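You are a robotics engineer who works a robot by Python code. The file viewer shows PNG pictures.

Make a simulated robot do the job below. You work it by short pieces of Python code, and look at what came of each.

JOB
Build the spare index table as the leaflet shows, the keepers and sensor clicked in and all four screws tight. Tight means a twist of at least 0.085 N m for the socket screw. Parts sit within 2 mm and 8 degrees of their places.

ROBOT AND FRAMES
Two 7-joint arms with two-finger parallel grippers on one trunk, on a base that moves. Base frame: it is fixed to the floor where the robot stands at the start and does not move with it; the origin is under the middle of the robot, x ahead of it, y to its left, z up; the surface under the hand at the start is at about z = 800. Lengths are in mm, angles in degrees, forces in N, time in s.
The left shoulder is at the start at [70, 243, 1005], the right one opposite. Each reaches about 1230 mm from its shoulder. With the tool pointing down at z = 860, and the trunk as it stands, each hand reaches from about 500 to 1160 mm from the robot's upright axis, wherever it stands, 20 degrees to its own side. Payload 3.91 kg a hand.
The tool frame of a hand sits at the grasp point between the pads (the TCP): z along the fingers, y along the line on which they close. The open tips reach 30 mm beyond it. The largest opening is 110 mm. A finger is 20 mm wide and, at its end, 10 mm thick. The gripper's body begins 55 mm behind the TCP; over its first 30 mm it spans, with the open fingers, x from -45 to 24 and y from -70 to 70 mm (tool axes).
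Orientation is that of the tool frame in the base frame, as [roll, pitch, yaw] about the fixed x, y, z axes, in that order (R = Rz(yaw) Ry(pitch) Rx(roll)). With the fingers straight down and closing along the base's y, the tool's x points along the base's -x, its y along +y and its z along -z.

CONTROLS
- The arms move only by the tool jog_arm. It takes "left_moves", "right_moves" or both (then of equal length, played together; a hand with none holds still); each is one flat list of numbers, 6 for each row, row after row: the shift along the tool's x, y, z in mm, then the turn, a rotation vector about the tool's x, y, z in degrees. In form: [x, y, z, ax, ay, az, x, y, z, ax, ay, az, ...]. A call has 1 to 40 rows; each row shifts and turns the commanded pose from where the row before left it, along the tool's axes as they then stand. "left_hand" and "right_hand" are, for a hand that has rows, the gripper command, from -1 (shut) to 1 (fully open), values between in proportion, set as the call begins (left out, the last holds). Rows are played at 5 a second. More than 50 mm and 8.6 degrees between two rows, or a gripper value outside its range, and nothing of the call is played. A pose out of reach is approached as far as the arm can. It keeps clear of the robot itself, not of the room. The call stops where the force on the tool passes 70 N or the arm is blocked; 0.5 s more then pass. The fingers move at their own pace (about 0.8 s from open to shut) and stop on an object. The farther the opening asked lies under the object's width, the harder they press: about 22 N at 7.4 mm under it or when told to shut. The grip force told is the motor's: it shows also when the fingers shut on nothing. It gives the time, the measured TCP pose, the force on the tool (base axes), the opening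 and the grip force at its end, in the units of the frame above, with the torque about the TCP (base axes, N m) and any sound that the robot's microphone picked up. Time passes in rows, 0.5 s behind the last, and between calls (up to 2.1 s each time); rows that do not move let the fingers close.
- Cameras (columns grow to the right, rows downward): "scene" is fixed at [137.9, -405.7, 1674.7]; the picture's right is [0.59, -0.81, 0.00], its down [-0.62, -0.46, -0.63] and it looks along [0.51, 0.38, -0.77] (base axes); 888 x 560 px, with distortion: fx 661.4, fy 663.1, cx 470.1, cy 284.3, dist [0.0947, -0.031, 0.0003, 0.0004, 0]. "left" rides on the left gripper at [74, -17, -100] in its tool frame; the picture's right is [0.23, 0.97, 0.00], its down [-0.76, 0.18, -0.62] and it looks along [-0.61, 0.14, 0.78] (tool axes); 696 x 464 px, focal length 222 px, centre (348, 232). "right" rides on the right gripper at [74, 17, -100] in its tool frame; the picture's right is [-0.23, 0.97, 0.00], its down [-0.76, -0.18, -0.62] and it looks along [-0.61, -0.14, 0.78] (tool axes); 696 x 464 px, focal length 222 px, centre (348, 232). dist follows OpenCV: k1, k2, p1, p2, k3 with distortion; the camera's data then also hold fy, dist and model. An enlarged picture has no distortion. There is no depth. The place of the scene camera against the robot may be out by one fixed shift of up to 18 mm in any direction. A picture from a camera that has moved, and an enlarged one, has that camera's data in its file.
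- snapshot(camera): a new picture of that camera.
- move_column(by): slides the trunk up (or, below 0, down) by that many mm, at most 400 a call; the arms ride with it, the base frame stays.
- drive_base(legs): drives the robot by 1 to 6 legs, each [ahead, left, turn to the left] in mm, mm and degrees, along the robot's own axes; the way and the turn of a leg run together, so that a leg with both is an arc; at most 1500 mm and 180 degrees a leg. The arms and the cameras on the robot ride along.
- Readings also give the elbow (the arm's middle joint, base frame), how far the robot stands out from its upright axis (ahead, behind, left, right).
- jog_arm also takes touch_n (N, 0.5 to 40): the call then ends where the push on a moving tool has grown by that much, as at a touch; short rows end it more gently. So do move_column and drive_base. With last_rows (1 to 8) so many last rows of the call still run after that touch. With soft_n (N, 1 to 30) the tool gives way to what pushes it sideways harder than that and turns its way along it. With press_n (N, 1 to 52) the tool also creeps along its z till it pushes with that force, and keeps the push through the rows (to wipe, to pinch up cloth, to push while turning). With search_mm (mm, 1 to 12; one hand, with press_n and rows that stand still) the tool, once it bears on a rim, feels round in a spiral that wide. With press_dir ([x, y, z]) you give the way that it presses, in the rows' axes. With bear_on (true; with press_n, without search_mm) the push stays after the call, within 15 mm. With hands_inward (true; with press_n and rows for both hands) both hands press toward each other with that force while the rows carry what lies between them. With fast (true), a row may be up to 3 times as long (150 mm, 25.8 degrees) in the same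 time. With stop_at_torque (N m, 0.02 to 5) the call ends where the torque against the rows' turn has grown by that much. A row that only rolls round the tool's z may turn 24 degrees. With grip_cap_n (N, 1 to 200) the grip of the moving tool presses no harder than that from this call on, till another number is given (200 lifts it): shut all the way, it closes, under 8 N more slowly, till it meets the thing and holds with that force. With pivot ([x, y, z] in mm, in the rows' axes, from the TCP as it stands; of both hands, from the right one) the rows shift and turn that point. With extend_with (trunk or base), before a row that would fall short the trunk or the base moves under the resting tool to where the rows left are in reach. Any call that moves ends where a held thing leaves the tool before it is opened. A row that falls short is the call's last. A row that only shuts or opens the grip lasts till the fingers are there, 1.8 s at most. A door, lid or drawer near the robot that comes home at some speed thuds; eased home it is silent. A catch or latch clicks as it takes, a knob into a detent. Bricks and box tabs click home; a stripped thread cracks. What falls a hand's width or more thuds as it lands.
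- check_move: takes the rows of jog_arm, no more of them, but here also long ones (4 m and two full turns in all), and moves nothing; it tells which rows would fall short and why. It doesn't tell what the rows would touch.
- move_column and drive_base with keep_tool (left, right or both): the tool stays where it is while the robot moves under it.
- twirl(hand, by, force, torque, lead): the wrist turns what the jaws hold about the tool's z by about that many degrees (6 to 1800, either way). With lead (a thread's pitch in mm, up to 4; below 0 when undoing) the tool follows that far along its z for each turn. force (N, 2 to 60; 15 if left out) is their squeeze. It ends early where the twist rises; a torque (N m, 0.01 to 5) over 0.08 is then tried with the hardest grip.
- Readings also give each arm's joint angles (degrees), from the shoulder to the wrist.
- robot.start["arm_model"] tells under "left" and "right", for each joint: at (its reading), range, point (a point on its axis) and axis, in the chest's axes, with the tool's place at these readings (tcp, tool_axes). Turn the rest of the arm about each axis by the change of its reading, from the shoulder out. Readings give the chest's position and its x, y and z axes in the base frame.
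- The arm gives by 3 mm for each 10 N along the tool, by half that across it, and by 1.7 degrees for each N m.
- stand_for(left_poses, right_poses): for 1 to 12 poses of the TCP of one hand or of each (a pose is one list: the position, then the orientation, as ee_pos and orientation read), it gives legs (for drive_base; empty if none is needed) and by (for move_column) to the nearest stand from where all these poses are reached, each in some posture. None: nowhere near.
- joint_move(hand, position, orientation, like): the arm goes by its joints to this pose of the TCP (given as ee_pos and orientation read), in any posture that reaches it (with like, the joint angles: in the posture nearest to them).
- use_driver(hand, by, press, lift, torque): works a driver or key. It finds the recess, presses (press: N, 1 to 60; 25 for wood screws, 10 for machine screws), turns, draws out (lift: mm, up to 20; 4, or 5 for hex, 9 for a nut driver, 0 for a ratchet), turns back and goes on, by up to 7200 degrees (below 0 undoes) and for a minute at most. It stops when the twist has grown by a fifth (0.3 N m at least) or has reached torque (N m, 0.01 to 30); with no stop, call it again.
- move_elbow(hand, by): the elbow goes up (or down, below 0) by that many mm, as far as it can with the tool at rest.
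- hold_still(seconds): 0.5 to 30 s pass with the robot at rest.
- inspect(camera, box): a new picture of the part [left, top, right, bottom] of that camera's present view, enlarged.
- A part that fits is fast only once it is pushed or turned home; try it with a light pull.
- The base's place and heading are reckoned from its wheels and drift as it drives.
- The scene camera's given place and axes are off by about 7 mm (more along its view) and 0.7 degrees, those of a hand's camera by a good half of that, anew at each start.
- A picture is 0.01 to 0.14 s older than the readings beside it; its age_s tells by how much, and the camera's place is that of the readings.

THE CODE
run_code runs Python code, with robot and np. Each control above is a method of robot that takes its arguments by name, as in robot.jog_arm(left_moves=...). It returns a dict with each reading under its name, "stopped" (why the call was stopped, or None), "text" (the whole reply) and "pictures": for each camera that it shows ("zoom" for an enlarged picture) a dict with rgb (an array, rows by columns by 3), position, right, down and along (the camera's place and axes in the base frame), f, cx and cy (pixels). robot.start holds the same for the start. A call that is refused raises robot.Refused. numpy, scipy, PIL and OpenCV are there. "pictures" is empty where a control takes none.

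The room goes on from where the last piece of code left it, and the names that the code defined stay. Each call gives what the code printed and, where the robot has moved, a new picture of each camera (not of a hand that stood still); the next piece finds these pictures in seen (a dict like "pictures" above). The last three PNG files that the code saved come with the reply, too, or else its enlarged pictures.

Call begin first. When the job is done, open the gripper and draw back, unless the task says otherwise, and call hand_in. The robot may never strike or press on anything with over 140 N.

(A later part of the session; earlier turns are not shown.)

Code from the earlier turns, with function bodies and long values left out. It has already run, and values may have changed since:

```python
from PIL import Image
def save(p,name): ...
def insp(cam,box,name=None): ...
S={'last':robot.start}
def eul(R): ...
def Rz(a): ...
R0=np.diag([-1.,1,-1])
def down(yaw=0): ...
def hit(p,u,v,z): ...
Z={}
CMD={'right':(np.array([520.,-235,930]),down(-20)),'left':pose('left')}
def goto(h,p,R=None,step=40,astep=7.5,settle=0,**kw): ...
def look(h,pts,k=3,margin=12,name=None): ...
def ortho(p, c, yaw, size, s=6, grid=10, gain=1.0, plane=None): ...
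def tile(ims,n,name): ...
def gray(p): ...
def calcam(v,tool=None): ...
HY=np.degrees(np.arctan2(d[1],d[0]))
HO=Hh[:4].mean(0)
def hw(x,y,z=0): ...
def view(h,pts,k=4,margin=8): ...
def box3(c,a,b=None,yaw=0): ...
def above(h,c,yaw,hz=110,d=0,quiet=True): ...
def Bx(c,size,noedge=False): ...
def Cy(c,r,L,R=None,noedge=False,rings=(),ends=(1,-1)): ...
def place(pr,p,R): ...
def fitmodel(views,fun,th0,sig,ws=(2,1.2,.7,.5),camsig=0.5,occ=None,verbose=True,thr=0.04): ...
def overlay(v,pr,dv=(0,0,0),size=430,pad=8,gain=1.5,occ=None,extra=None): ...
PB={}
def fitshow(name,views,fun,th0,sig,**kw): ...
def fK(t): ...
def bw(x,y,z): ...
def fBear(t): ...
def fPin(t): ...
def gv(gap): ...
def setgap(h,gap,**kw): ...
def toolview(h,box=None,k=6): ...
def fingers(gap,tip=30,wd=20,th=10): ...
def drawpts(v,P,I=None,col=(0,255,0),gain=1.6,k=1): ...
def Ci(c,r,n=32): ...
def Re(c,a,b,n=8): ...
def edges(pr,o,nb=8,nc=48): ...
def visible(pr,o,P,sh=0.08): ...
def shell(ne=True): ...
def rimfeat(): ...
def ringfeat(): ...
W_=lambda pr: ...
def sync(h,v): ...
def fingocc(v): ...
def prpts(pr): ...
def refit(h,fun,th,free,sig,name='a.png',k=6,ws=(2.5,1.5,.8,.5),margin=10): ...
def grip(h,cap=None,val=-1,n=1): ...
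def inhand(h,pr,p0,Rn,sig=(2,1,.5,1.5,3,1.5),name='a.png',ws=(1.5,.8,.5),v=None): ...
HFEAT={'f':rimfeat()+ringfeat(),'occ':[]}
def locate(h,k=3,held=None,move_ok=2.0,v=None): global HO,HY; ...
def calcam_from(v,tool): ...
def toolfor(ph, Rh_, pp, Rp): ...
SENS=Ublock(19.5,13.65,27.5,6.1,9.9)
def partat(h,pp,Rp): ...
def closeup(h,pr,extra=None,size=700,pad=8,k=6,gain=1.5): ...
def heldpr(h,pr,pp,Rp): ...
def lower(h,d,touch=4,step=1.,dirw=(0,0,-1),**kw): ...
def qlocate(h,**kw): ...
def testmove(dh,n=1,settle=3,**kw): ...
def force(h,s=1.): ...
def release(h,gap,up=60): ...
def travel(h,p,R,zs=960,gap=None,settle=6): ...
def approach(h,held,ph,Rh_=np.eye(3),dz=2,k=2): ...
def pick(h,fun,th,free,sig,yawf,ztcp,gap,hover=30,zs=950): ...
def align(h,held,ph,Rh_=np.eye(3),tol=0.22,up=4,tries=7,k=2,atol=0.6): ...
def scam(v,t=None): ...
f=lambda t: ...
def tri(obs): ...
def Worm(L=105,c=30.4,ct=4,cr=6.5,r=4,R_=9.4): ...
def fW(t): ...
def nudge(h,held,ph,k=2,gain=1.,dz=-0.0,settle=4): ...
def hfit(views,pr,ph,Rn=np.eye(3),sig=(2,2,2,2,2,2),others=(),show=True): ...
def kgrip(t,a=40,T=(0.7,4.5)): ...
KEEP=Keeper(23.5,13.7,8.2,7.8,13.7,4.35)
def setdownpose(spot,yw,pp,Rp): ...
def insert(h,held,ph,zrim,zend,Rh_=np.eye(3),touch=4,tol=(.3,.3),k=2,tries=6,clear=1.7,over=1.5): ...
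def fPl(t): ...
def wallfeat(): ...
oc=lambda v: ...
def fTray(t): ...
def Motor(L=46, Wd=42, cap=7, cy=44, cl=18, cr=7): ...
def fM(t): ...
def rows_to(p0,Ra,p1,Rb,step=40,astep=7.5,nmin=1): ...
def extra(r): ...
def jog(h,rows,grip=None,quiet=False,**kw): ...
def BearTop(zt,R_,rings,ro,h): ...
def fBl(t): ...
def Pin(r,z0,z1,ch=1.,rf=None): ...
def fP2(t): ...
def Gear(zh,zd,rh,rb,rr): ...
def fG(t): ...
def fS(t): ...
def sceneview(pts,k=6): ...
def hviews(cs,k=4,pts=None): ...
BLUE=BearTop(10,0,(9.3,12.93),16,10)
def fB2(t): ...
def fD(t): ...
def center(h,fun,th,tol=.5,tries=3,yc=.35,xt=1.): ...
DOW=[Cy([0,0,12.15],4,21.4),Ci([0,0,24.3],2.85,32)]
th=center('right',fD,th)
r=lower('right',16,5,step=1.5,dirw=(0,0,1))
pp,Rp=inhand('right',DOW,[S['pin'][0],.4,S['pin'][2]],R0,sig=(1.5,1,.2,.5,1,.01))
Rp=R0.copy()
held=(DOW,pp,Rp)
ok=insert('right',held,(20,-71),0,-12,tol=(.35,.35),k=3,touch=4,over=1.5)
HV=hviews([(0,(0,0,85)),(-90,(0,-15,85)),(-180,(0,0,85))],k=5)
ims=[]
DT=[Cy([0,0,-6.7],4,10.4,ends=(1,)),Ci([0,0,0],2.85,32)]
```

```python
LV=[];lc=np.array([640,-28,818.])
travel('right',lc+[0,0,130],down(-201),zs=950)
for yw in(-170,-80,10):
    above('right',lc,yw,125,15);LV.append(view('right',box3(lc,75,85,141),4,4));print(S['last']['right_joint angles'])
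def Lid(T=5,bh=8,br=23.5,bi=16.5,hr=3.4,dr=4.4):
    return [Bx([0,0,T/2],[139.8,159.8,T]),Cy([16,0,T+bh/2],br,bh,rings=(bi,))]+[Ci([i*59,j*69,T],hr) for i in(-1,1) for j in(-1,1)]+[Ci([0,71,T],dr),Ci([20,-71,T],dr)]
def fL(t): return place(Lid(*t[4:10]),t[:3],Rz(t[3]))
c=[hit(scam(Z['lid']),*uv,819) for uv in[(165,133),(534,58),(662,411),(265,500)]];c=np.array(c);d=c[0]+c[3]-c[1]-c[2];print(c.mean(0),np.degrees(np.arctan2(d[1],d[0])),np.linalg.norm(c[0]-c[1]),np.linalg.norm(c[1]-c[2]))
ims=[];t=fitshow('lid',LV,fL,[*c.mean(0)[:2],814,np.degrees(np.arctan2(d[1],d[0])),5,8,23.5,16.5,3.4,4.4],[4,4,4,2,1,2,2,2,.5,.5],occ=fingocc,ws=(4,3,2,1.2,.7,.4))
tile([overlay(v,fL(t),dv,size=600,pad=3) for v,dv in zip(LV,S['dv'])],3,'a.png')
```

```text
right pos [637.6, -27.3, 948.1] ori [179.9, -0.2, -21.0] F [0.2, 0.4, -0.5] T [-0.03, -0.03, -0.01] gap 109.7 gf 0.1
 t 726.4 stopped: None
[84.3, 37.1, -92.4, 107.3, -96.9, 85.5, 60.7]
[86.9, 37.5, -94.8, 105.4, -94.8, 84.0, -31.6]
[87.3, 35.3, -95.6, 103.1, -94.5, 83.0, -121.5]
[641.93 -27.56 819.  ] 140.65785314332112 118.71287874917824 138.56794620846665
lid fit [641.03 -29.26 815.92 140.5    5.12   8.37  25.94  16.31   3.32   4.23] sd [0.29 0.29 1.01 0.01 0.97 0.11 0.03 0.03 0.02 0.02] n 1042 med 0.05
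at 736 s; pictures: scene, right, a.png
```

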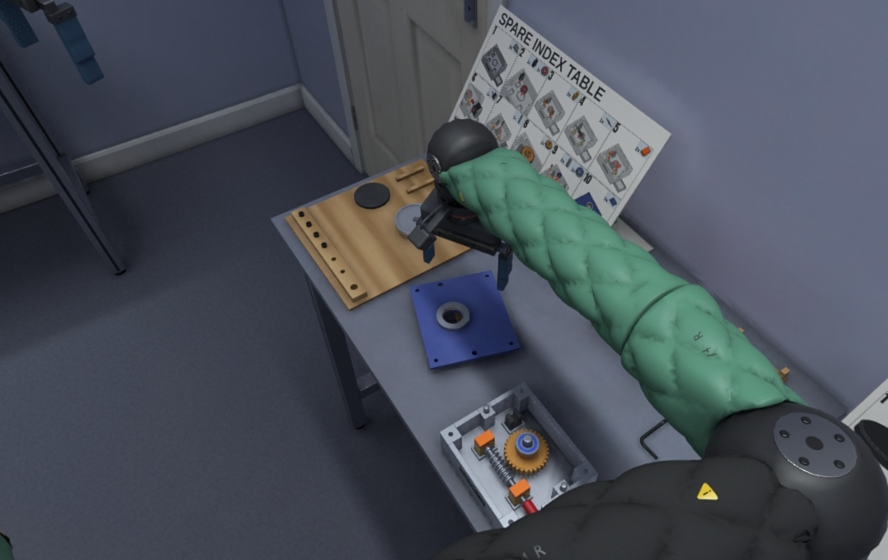

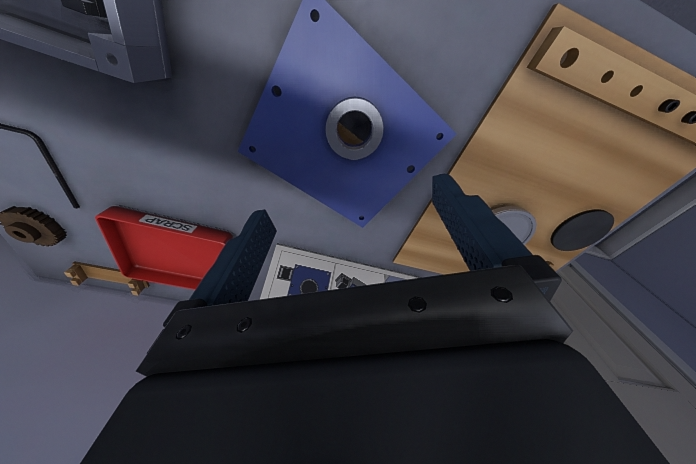

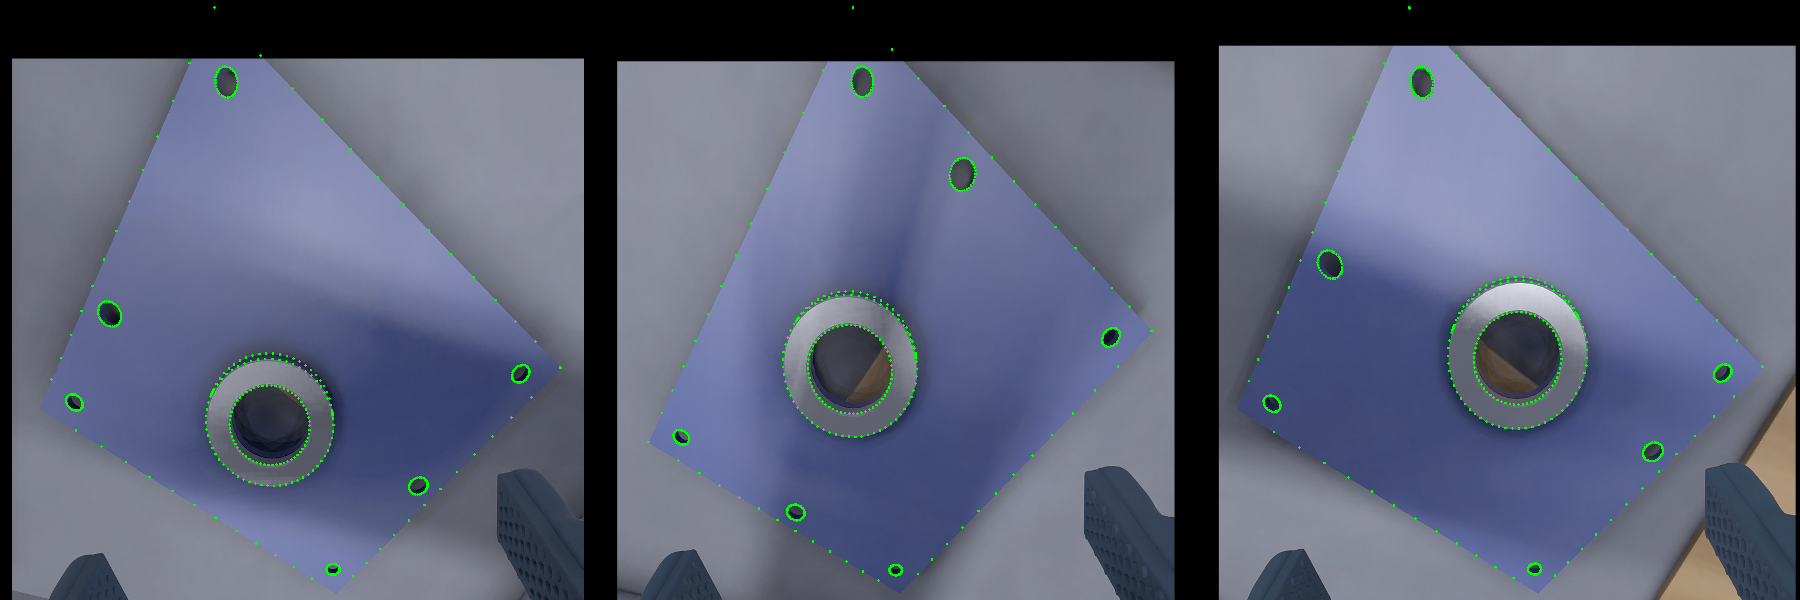

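```python
zl=scam(Z['lid']);tl=PB['lid'].copy()
tt=fitmodel([zl],lambda t:place(Lid(t[0],*tl[5:10]),[tl[0],tl[1],821.04-t[0]],Rz(tl[3])),[5.5],[2],camsig=2,ws=(2,1.2,.7,.5));LT=tt[0]
tl[2]=821.04-LT;tl[4]=LT;LID=Lid(*tl[4:10])
def fLb(t): return place(LID,t[:3]-Rz(t[3])@[16,0,0],Rz(t[3]))
th=np.r_[tl[:3]+Rz(tl[3])@[16,0,0],tl[3]]
th,ok=pick('right',fLb,th,[0,1,2,3],[2,2,1,2],lambda t:t[3]-95,852.3,66,hover=30,zs=900)
print(S['last']['right_joint angles'],S['last']['right_elbow'])
```

```text
fit [6.12] sd [0.27] n 400 med 0.08
right pos [626.4, -18.6, 882.8] ori [-179.9, 0.0, -134.7] F [-1.2, 0.5, 0.3] T [-0.01, -0.01, 0.01] gap 65.6 gf 0.0
 t 738.6 stopped: None
fit [628.92 -18.19 814.62 140.46] sd [0.04 0.03 0.06 0.03] n 318 med 0.04
right pos [629.2, -17.9, 852.5] ori [-179.9, 0.0, -134.7] F [0.7, -0.3, -0.7] T [0.01, 0.01, 0.01] gap 65.6 gf 0.1
 t 740.4 stopped: None
fit [629.09 -19.43 814.7  140.48] sd [0.04 0.03 0.07 0.03] n 271 med 0.05
in tool [ 0.74 -0.19 37.64]
[82.3, 34.4, -99.2, 103.6, -100.1, 78.2, -154.5] [425.4, -466.3, 1158.0]
at 740 s; pictures: scene, right, a.png
```

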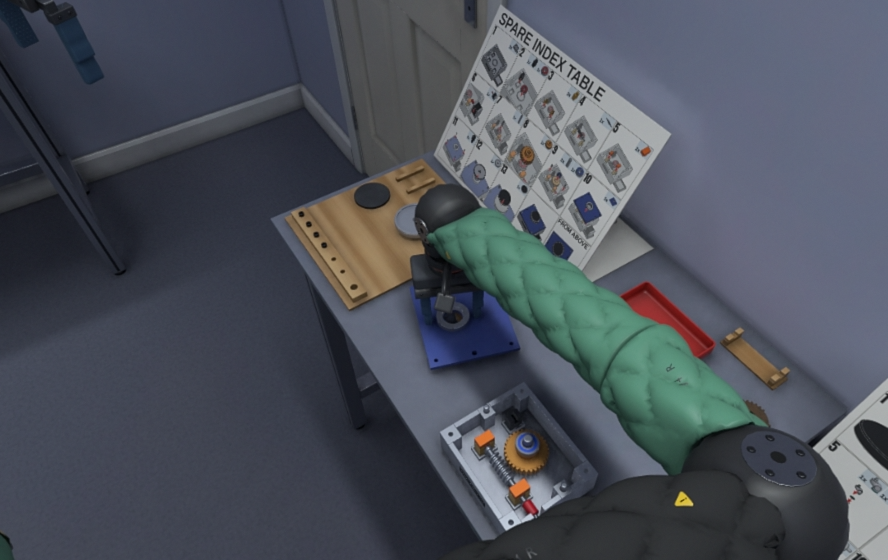

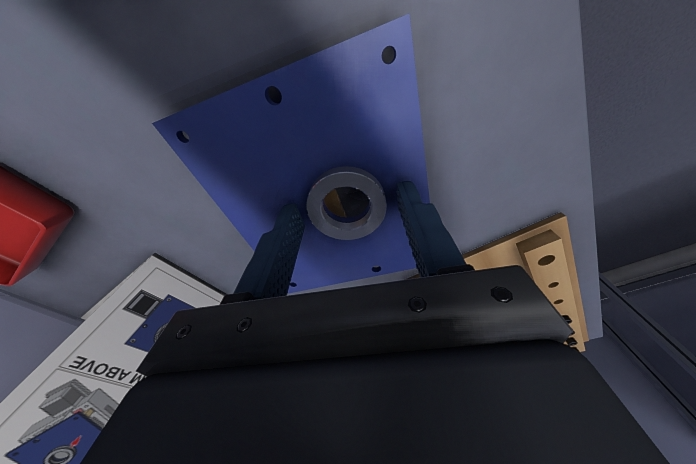

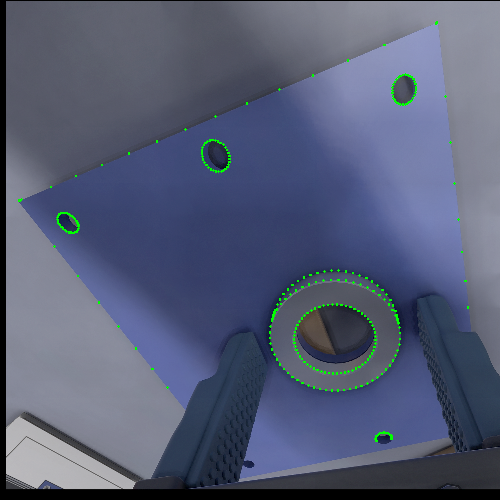

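```python
jog('right',[[0,-.4,.7,0,0,0],[0]*6,[0]*6],quiet=True)
r=grip('right');force('right',.5)
p,R=CMD['right'];Rp=R.T@Rz(th[3]);pp=R.T@(th[:3]-Rz(th[3])@[16,0,0]-p);print(pp)
r=goto('right',p+[0,0,8],step=1,settle=3);extra(r);force('right',1.5)
def inhandL(pp,Rp):
    v=toolview('right',[140,5,440,290],4);return inhand('right',LID,pp,Rp,sig=(2,2,2,3,3,3),v=v,ws=(3,2,1.2,.7,.4))
pp,Rp=inhandL(pp,Rp);force('right',2);pp,Rp=inhandL(pp,Rp)
```

```text
right pos [629.1, -16.5, 851.4] ori [-180.0, 0.2, -134.5] F [-0.2, 0.3, 1.0] T [-0.03, 0.01, 0.0] gap 51.1 gf 22.3
 t 742.2 stopped: None
  F [-0.6, 0.4, 1.7] T [0.0, -0.01, 0.03]
[ -0.69 -15.73  36.95]
right pos [627.1, -16.8, 859.1] ori [179.9, 0.3, -134.5] F [-0.4, -0.1, -2.9] T [0.03, 0.03, 0.0] gap 51.1 gf 22.1
 t 745.0 stopped: None
  F [-0.1, 0.0, -2.9] T [0.05, 0.03, -0.02]
fit [ -0.1  -15.7   37.17  -0.06   0.25  -0.13] sd [0.04 0.04 0.07 0.11 0.09 0.03] n 256 med 0.05
  F [0.1, 0.5, -3.4] T [0.01, 0.02, 0.0]
fit [ -0.1  -15.71  37.17  -0.    -0.    -0.  ] sd [0.04 0.04 0.07 0.11 0.09 0.03] n 256 med 0.05
at 749 s; pictures: scene, right, a.png
```

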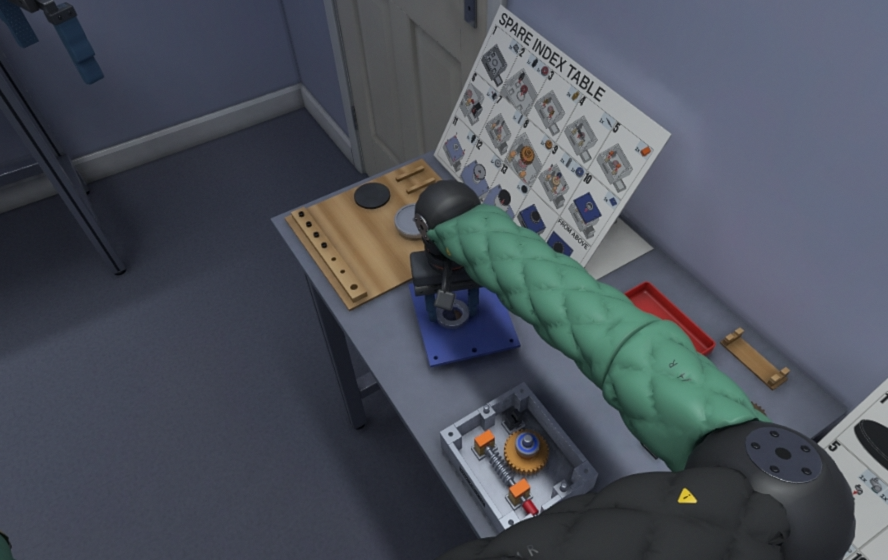

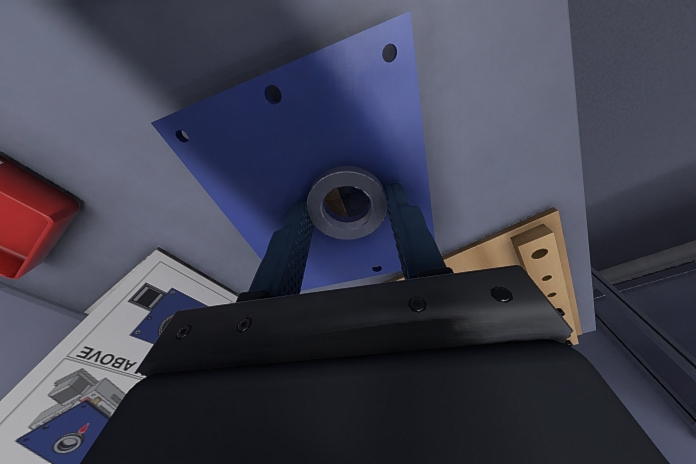

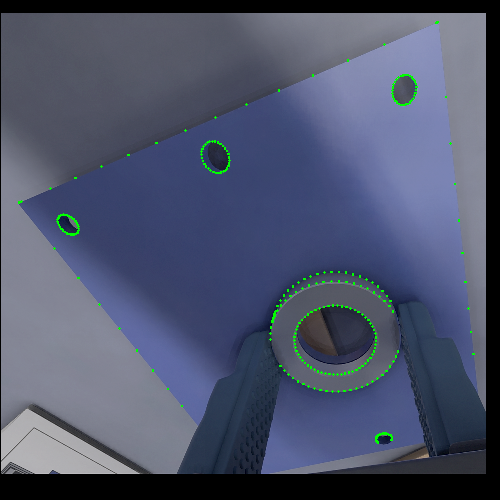

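```python
held=(LID,pp,Rp)
p,R=CMD['right'];r=goto('right',[p[0],p[1],945],step=10,quiet=True);extra(r)
pt,Rt=toolfor((-60,0,50),np.eye(3),pp,Rp);print(pt,eul(Rt))
r=goto('right',[610,-50,945],Rt,step=10,astep=5,quiet=True);extra(r);print(r['right_joint angles'])
r=goto('right',[pt[0],pt[1],945],Rt,step=15,quiet=True);extra(r);r=goto('right',pt,Rt,step=5,settle=6);extra(r)
pp,Rp=inhandL(pp,Rp);held=(LID,pp,Rp)
HFEAT['f']+=[Ci([.08,71.2,12.5],2.85),Ci([20.2,-71.25,12.4],2.85)][:0]
locate('right',held=held,k=4);print(partat('right',pp,Rp));tile([S['ih'],S['hv']],2,'a.png')
```

```text
[ 446.69 -213.74  934.93] [-179.92    0.21   63.76]
[84.0, 39.6, -92.3, 109.9, -96.9, 85.7, 6.8]
right pos [445.7, -212.8, 933.1] ori [180.0, 0.1, 64.0] F [0.1, 1.2, -3.9] T [-0.07, -0.03, 0.02] gap 51.1 gf 22.0
 t 763.8 stopped: None
fit [ -0.12 -15.7   37.17   0.02   0.01  -0.02] sd [0.04 0.04 0.07 0.11 0.1  0.03] n 252 med 0.06
housing seen at offset [ 0.13 -0.18  0.96] yaw -0.05 sd [0.07 0.08 0.16 0.05]
(array([-60.3 ,   0.09,  48.12]), array([ 0.13, -0.11,  0.36]))
at 764 s; pictures: scene, right, a.png
```

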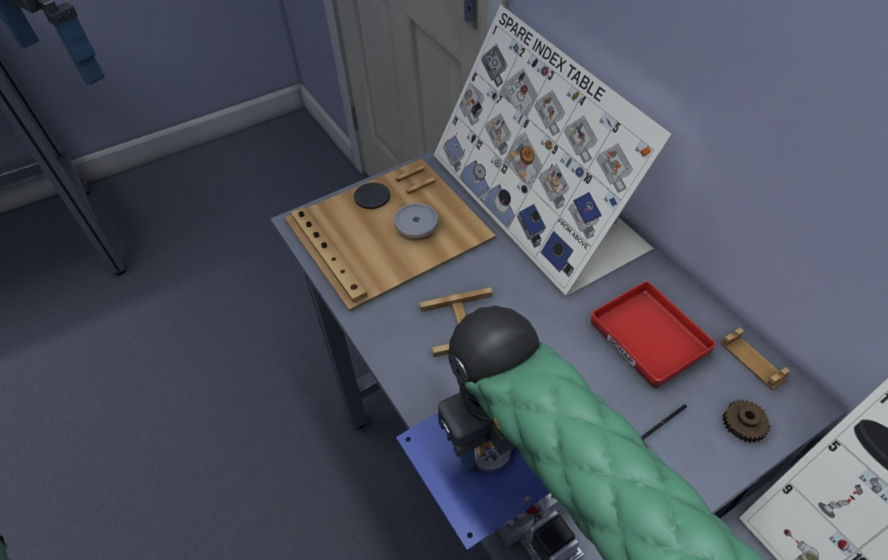

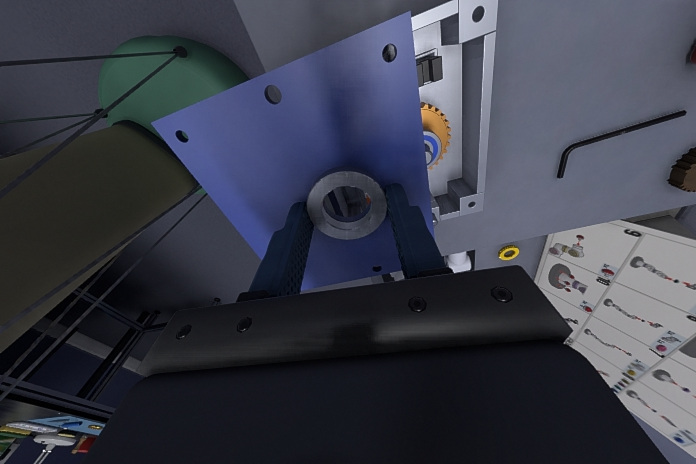

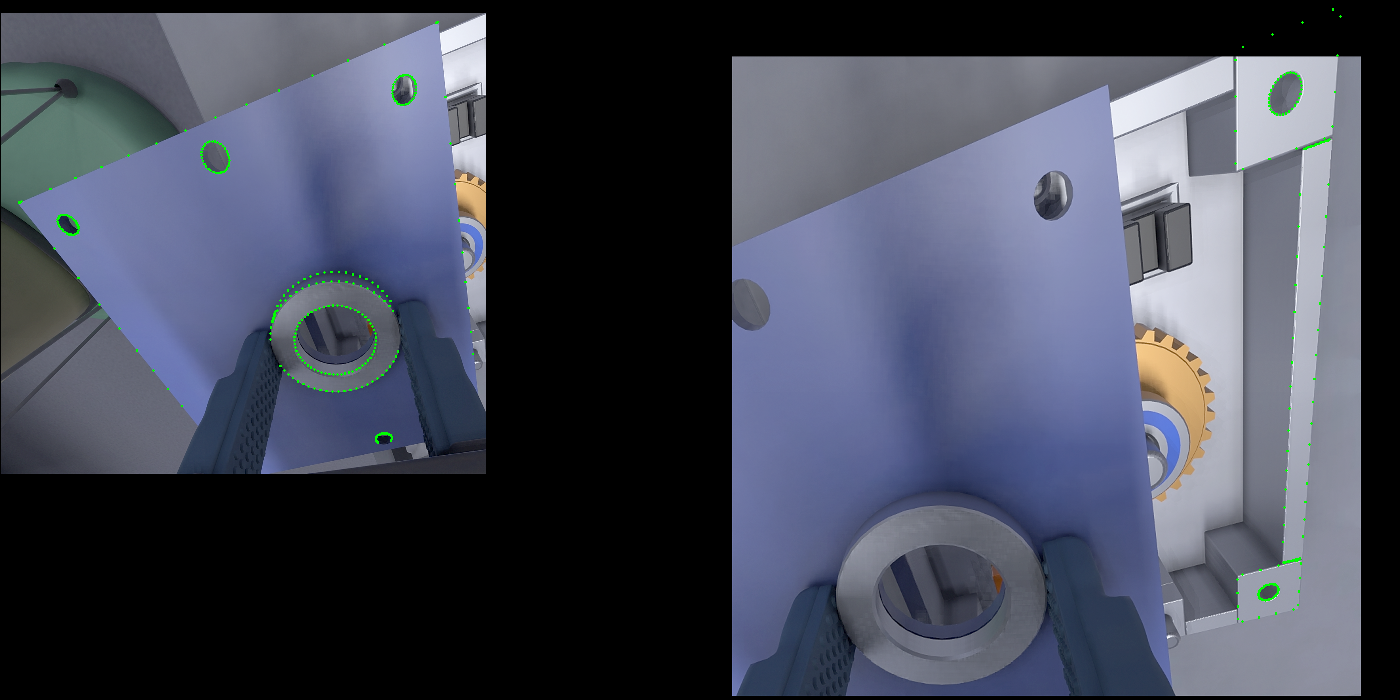

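```python
r=goto('right',*toolfor((0,0,32),np.eye(3),pp,Rp),step=6,settle=3,quiet=True)
r=goto('right',*toolfor((0,0,15.5),np.eye(3),pp,Rp),step=2,settle=5,touch_n=4)
def thru(c):
    pr=W_([Ci([c[0],c[1],12.5],2.85,32),Ci([c[0],c[1],11],4,48)])
    m=look('right',prpts(pr),6,14);gray(m);q=calcam(m,CMD['right']);return q,overlay(q,pr,size=450,pad=6,gain=1.8)
qa,a=thru((.08,71.2));qb,b=thru((20.2,-71.25))
sv=scam(insp('scene',[420,390,568,483]));sv2=scam(insp('scene',[440,467,588,560]))
hp=heldpr('right',*held)
I=drawpts(sv,edges(hp,sv['position'],30)[0],gain=1.3);I=drawpts(sv,edges(W_([Bx([0,0,-22.5],[140,160,45])]),sv['position'],40)[0],I,(255,0,255))
tile([a,b],2,'a.png');I.save('b.png')
```

```text
right pos [501.6, -234.4, 900.2] ori [-180.0, 0.1, 63.6] F [0.6, 1.4, -3.9] T [-0.01, -0.05, 0.02] gap 51.1 gf 22.5
 t 769.7 stopped: None
at 770 s; pictures: scene, right, a.png, b.png
```

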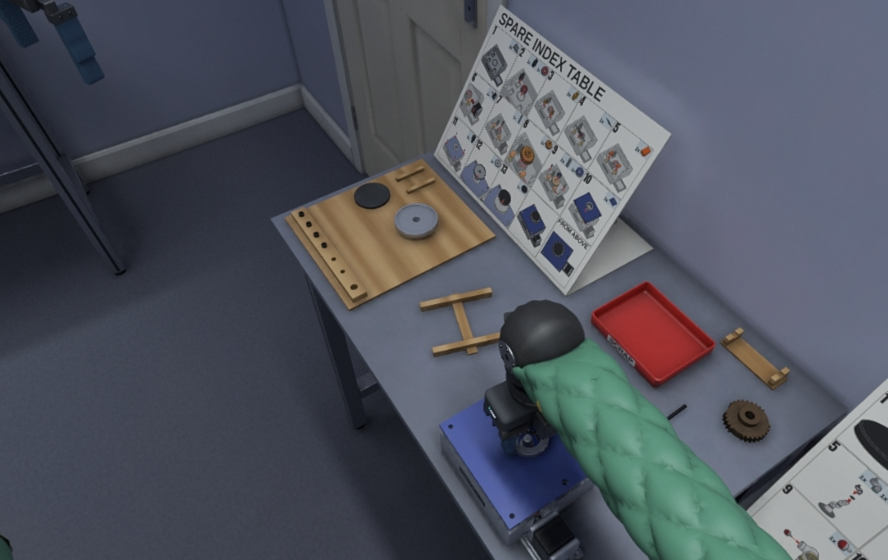

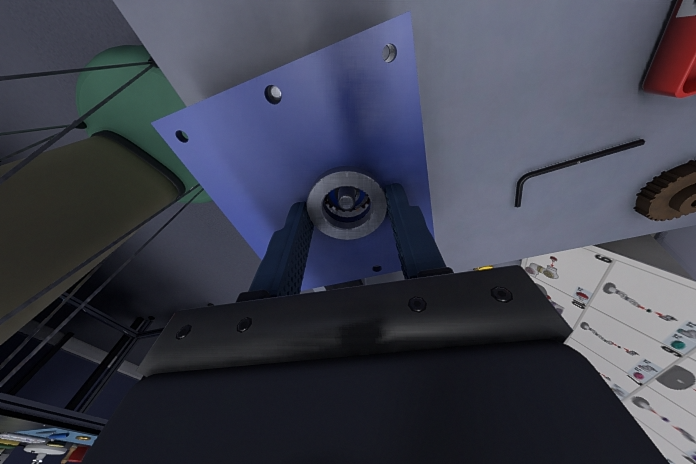

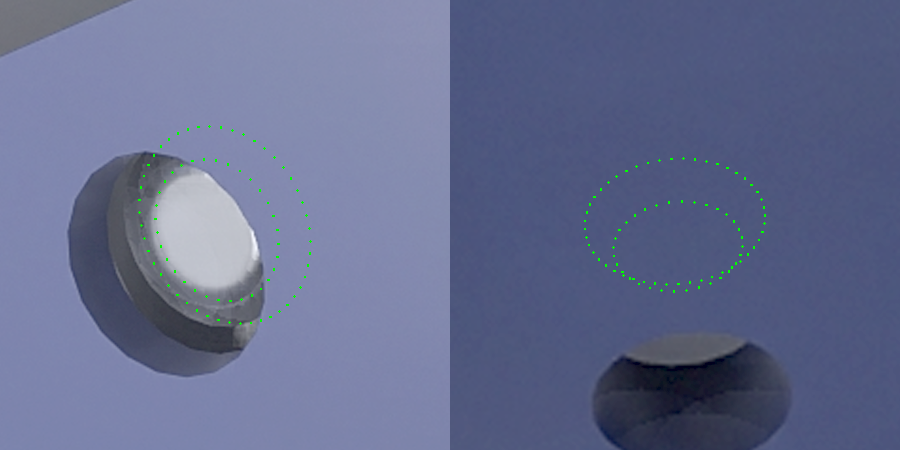

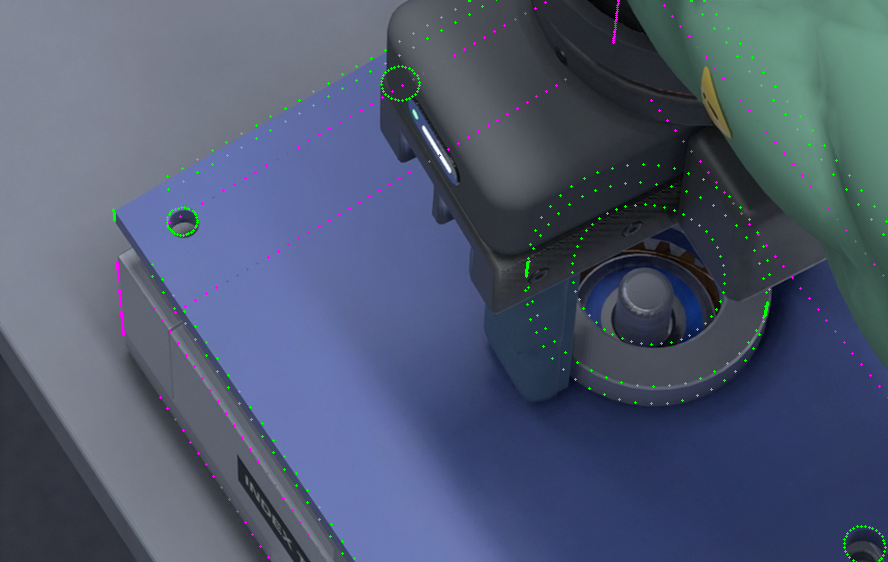

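```python
r=lower('right',17.5,5,step=.8);force('right',1);print(partat('right',pp,Rp))
pp2,Rp2=inhandL(pp,Rp)
sv=scam(insp('scene',[420,390,568,483]))
I=drawpts(sv,edges(W_(LID),sv['position'],30)[0],gain=1.3);I.save('b.png')
```

```text
right pos [500.7, -234.9, 885.4] ori [-180.0, 0.2, 63.6] F [-0.4, -0.2, -2.5] T [-0.01, 0.0, -0.02] gap 51.1 gf 22.1
 t 774.9 stopped: stopped in row 22 (right hand): the force on the tool changed by as much as was asked; the commanded pose now lies on the row's line, as far along as the tool got
  >> stopped in row 22 (right hand): the force on the tool changed by as much as was asked; the commanded pose now lies on the row's line, as far along as the tool got
  F [0.9, -0.2, -3.8] T [-0.09, -0.06, -0.01]
(array([-0.55, -1.09,  0.67]), array([ 0.01, -0.06, -0.14]))
fit [ -0.25 -15.71  37.08   0.11  -0.12  -0.24] sd [0.04 0.04 0.07 0.11 0.09 0.04] n 254 med 0.07
at 776 s; pictures: scene, right, a.png, b.png
```

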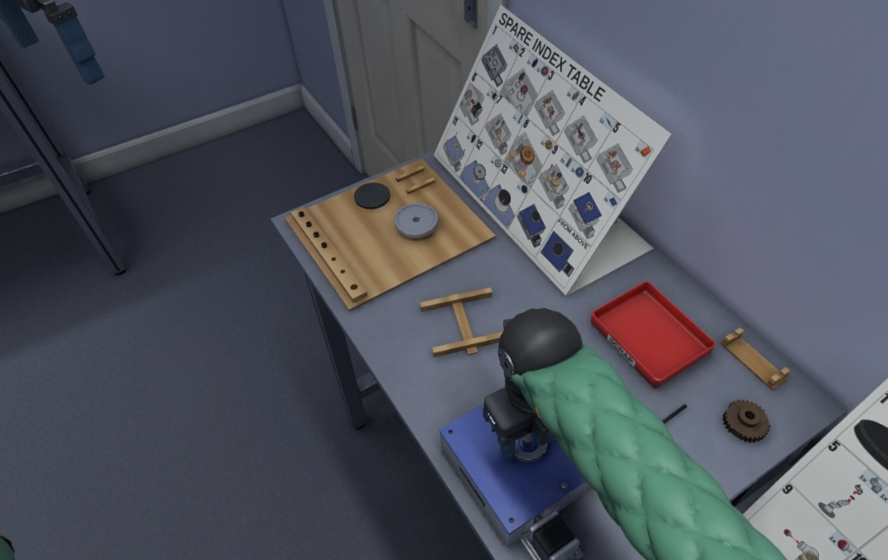

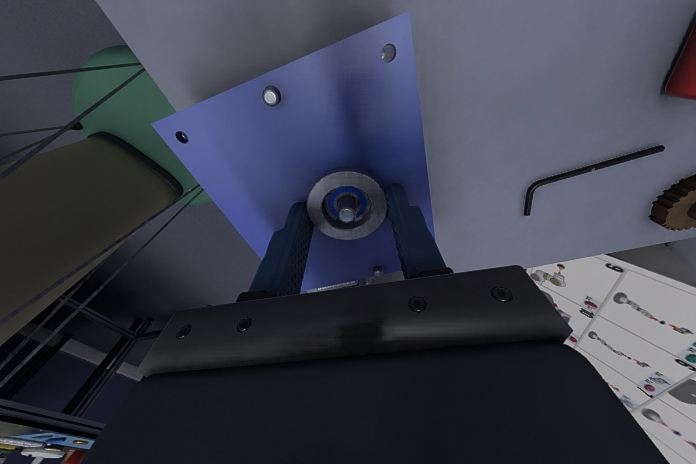

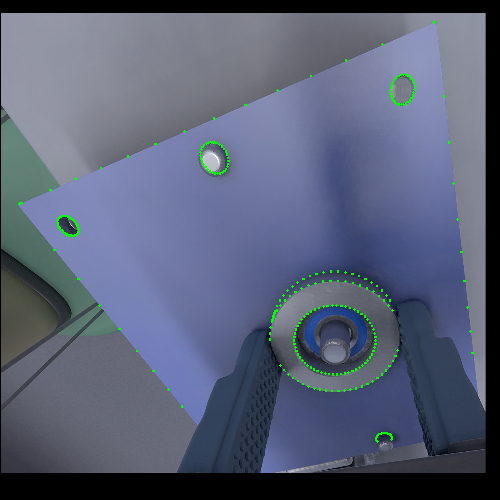

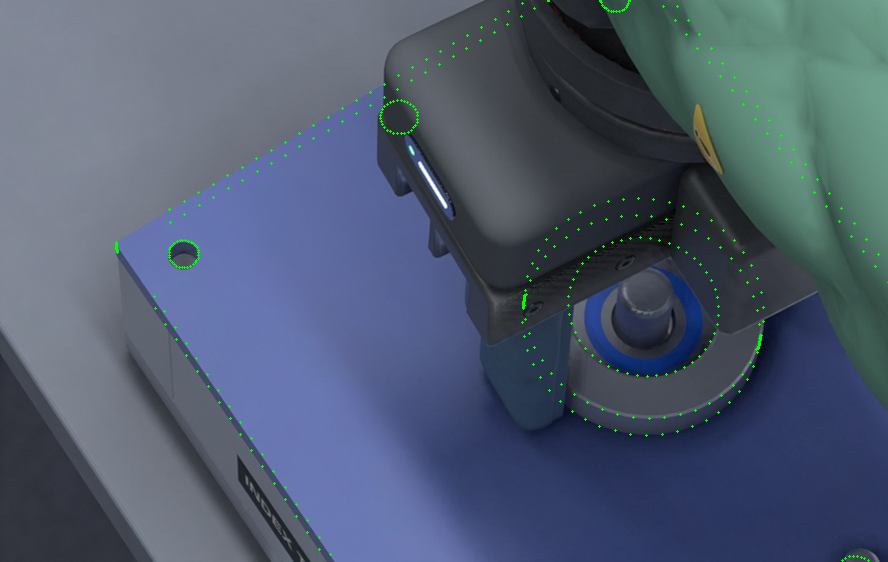

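```python
r=jog('right',[[0,0,.6,0,0,0]]*5,quiet=True);extra(r);force('right');r=jog('right',[[0,0,-.7,0,0,0]]*2,quiet=True);release('right',64,up=60)
LIDF=[Bx([0,0,3.05],[139.8,159.8,6.1]),Cy([16,0,10.3],25.94,8.4,rings=(16.31,))]+[Ci([i*59,j*69,6.1],3.32) for i in(-1,1) for j in(-1,1)]
HFEAT['f0']=HFEAT['f'];HFEAT['f']=LIDF;HFEAT['occ']=[Bx([-24,-109,-19],[42,48,42],True),Cy([16,0,-6],6,57,noedge=True),Cy([0,71,0],4,24.5,noedge=True),Cy([20,-71,0],4,24.5,noedge=True)]
HV=[]
for yw,c in [(-180,(0,0,85)),(-90,(0,-15,85)),(0,(-20,0,85))]:
    r=goto('right',hw(*c),down(HY+yw),grip=1,settle=5,quiet=True)
    HV.append(locate('right',k=5))
ims=[];td1=hfit(HV,[Cy([0,0,-3.7],4,4.4,ends=(1,)),Ci([0,0,0],2.85,32)],(0,71,12.2),sig=(1,1,2,.1,.1,.01));td2=hfit(HV,[Cy([0,0,-3.7],4,4.4,ends=(1,)),Ci([0,0,0],2.85,32)],(20,-71,12.2),sig=(1,1,2,.1,.1,.01))
tb=hfit(HV,BLUE[:2],(16.1,0,-1.7),sig=(2,2,2,.2,.2,.01),others=[Cy([16,0,-6],6,57)],show=False)
tile([ortho(v,hw(i*59,j*69,6.1),HY,16,18,2,gain=1.6) for v in HV for i in(-1,1) for j in(-1,1)],4,'a.png')
```

```text
F [-0.1, -1.6, 3.0] T [0.02, 0.16, -0.01]
right pos [502.8, -233.8, 884.6] ori [-180.0, 0.2, 63.5] F [0.2, 0.4, 0.4] T [0.01, -0.01, 0.01] gap 64.5 gf 0.0
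 t 780.4 stopped: None
housing seen at offset [-0.81 -0.38  0.61] yaw 0.32 sd [0.03 0.03 0.07 0.02]
housing seen at offset [ 0.19  0.33 -0.04] yaw 0.33 sd [0.03 0.03 0.07 0.03]
housing seen at offset [-0.15 -0.1   0.59] yaw 0.30 sd [0.04 0.03 0.07 0.03]
fit [ 0.04 70.88 11.33  0.   -0.    0.  ] sd [0.08 0.08 0.23 0.1  0.1  0.01] n 169 med 0.11
fit [ 19.95 -71.22  12.43  -0.    -0.     0.  ] sd [0.05 0.07 0.11 0.1  0.1  0.01] n 288 med 0.09
fit [16.41 -0.13 -1.75  0.01  0.    0.  ] sd [0.05 0.05 0.1  0.19 0.18 0.01] n 245 med 0.00
at 793 s; pictures: scene, right, a.png
```

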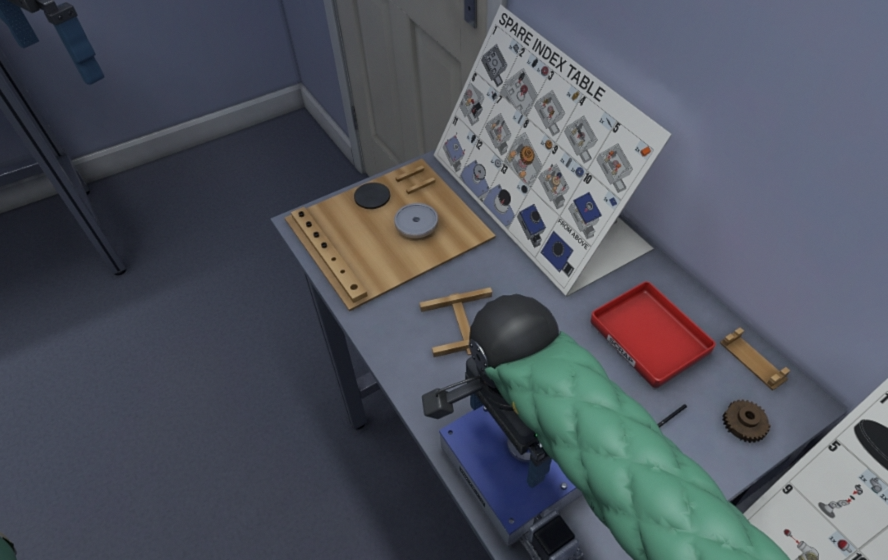

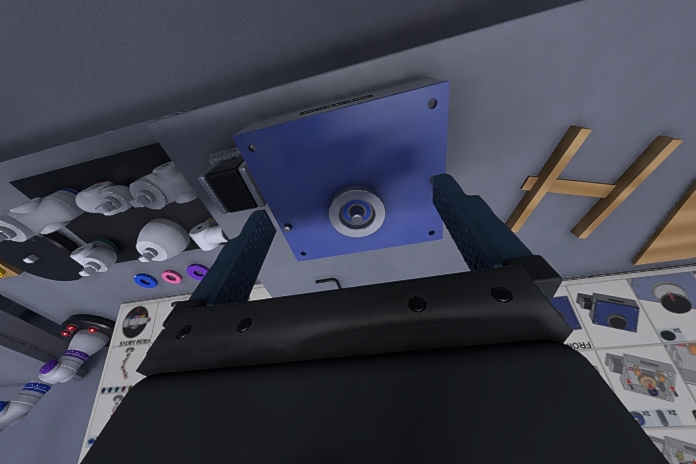

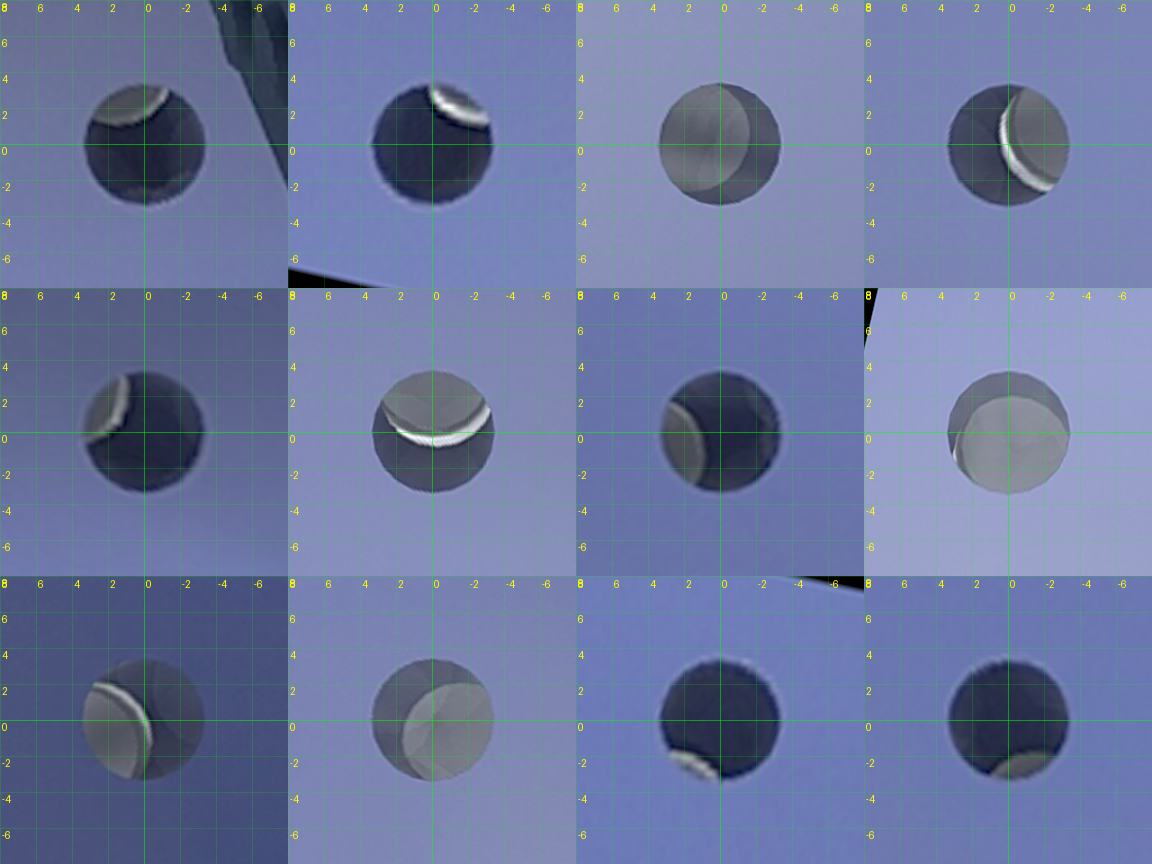

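```python
HY0=HY;HO0=HO.copy();HY=HY+0.32;HO=HO+np.array([-.25,-.05,.3])
def Head(): return [Cy([0,0,2.9],4.8,5.8)]
def fH(t): return place(Head(),t[:3],np.eye(3))
def pickscrew(name):
    th=np.r_[PB[name][:2]+[.8,-.6],820.1]
    th,ok=pick('right',fH,th,[0,1],[2,2],lambda t:HY0-90,851.6,20,hover=25,zs=950)
    assert ok
    return center('right',fH,th,tol=.4,xt=.35,tries=5)
th=pickscrew('sc4')
```

```text
right pos [618.7, 254.6, 876.6] ori [-179.8, 0.0, 69.3] F [0.0, 0.2, -0.2] T [0.0, 0.0, 0.04] gap 19.7 gf 0.0
 t 798.7 stopped: None
fit [623.62 251.57] sd [0.05 0.06] n 90 med 0.04
right pos [622.8, 253.2, 850.1] ori [179.8, 0.1, 69.1] F [0.1, 0.4, -0.3] T [0.0, 0.02, 0.0] gap 19.7 gf 0.0
 t 800.7 stopped: None
fit [623.66 251.35] sd [0.06 0.06] n 90 med 0.03
in tool [ 0.04  0.47 31.8 ]
at 801 s; pictures: scene, right, a.png
```

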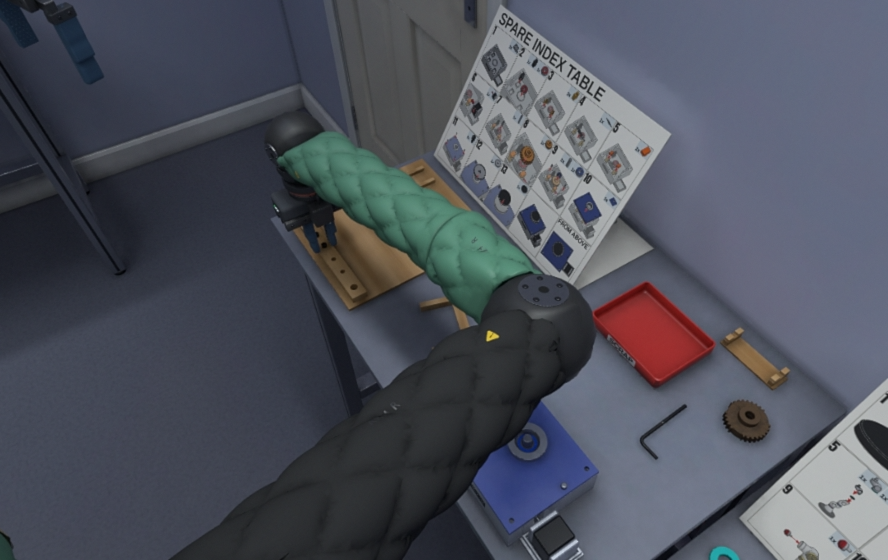

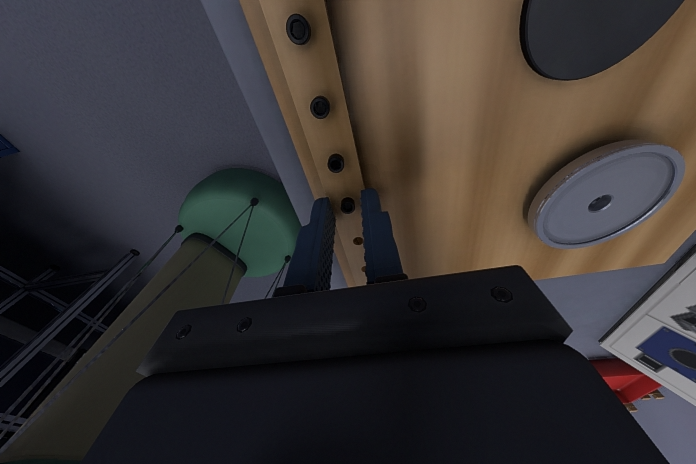

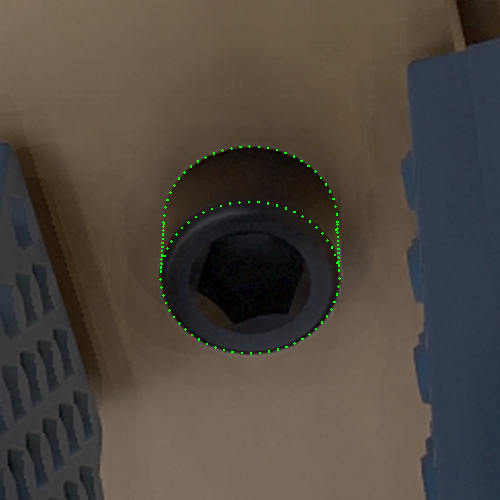

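```python
def rowfit(th,ks,holes=()):
    f=lambda t:sum([place(Head(),t[:3]+Rz(t[3])@[0,30*k,0],np.eye(3)) for k in ks],[])+[Ci(t[:3]+Rz(t[3])@[0,y,0],r_) for y,r_ in holes]
    t=refit('right',f,np.r_[th,-20.2],[0,1,2,3],[2,2,2,1],name='b.png',margin=6)
    p,R=CMD['right'];print('row: in tool',R.T@(t[:3]-p));return t
t=rowfit(th,[0,1,2,3])
```

```text
fit [623.54 251.52 820.54 -20.2 ] sd [0.05 0.03 0.11 0.05] n 323 med 0.05
row: in tool [ 0.25  0.52 31.5 ]
at 801 s; pictures: b.png
```

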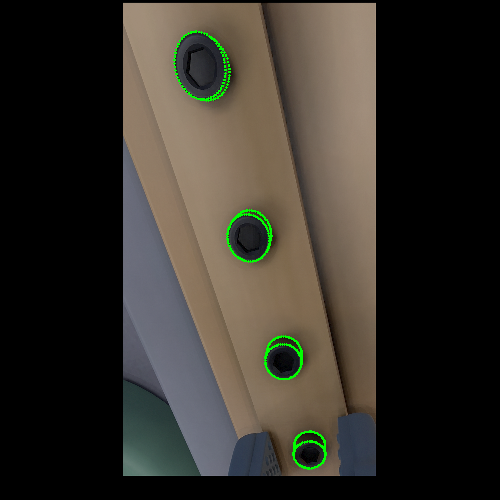

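```python
zin=31.5
r=grip('right');force('right',.5);r=lower('right',16,5,step=1.5,dirw=(0,0,1))
assert not r['stopped']
travel('right',hw(59,-69,65),down(HY-135),zs=950)
def Screw(L): return Head()+[Cy([0,0,-L/2],2.95,L,ends=(-1,))]
v=toolview('right');tt=fitmodel([v],lambda t:place(Screw(t[2]),[t[0],t[1],zin],R0),[.2,.4,10],[1,1,3],ws=(1.5,1,.6,.4),camsig=.001,occ=fingocc)
pp=np.r_[tt[:2],zin];Rp=R0.copy();SL=tt[2];held=(Screw(SL),pp,Rp)
locate('right',held=held);print(partat('right',pp,Rp),S['last']['right_joint angles'])
hp=heldpr('right',*held);sv=sceneview(prpts(hp))
tile([overlay(v,place(Screw(SL),pp,R0),size=500,occ=fingocc,gain=2),overlay(sv,hp,size=500,pad=15),S['hv'].resize((500,500))],3,'a.png')
```

```text
right pos [622.6, 252.3, 851.7] ori [179.9, 0.1, 69.1] F [-0.9, 0.1, -0.6] T [0.03, 0.0, -0.03] gap 8.9 gf 21.5
 t 801.8 stopped: None
  F [-1.1, 1.1, -1.4] T [0.0, 0.02, 0.01]
right pos [619.8, 251.5, 868.5] ori [179.9, 0.1, 69.1] F [0.0, 0.2, 0.4] T [-0.03, -0.02, -0.01] gap 8.9 gf 22.2
 t 804.8 stopped: None
right pos [516.4, -313.3, 912.4] ori [-180.0, -0.1, 24.3] F [-0.3, -0.9, -1.0] T [0.0, 0.01, -0.01] gap 8.9 gf 22.3
 t 812.2 stopped: None
fit [0.07 0.14 8.28] sd [0.08 0.09 0.24] n 54 med 0.03
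housing seen at offset [ 0.76 -0.33 -0.14] yaw -0.01 sd [0.04 0.05 0.07 0.03]
(array([ 57.67, -69.5 ,  33.73]), array([   0.11,    0.11, -134.99])) [79.3, 69.5, -91.0, 121.8, -99.4, 82.2, 28.7]
at 812 s; pictures: scene, right, a.png
```

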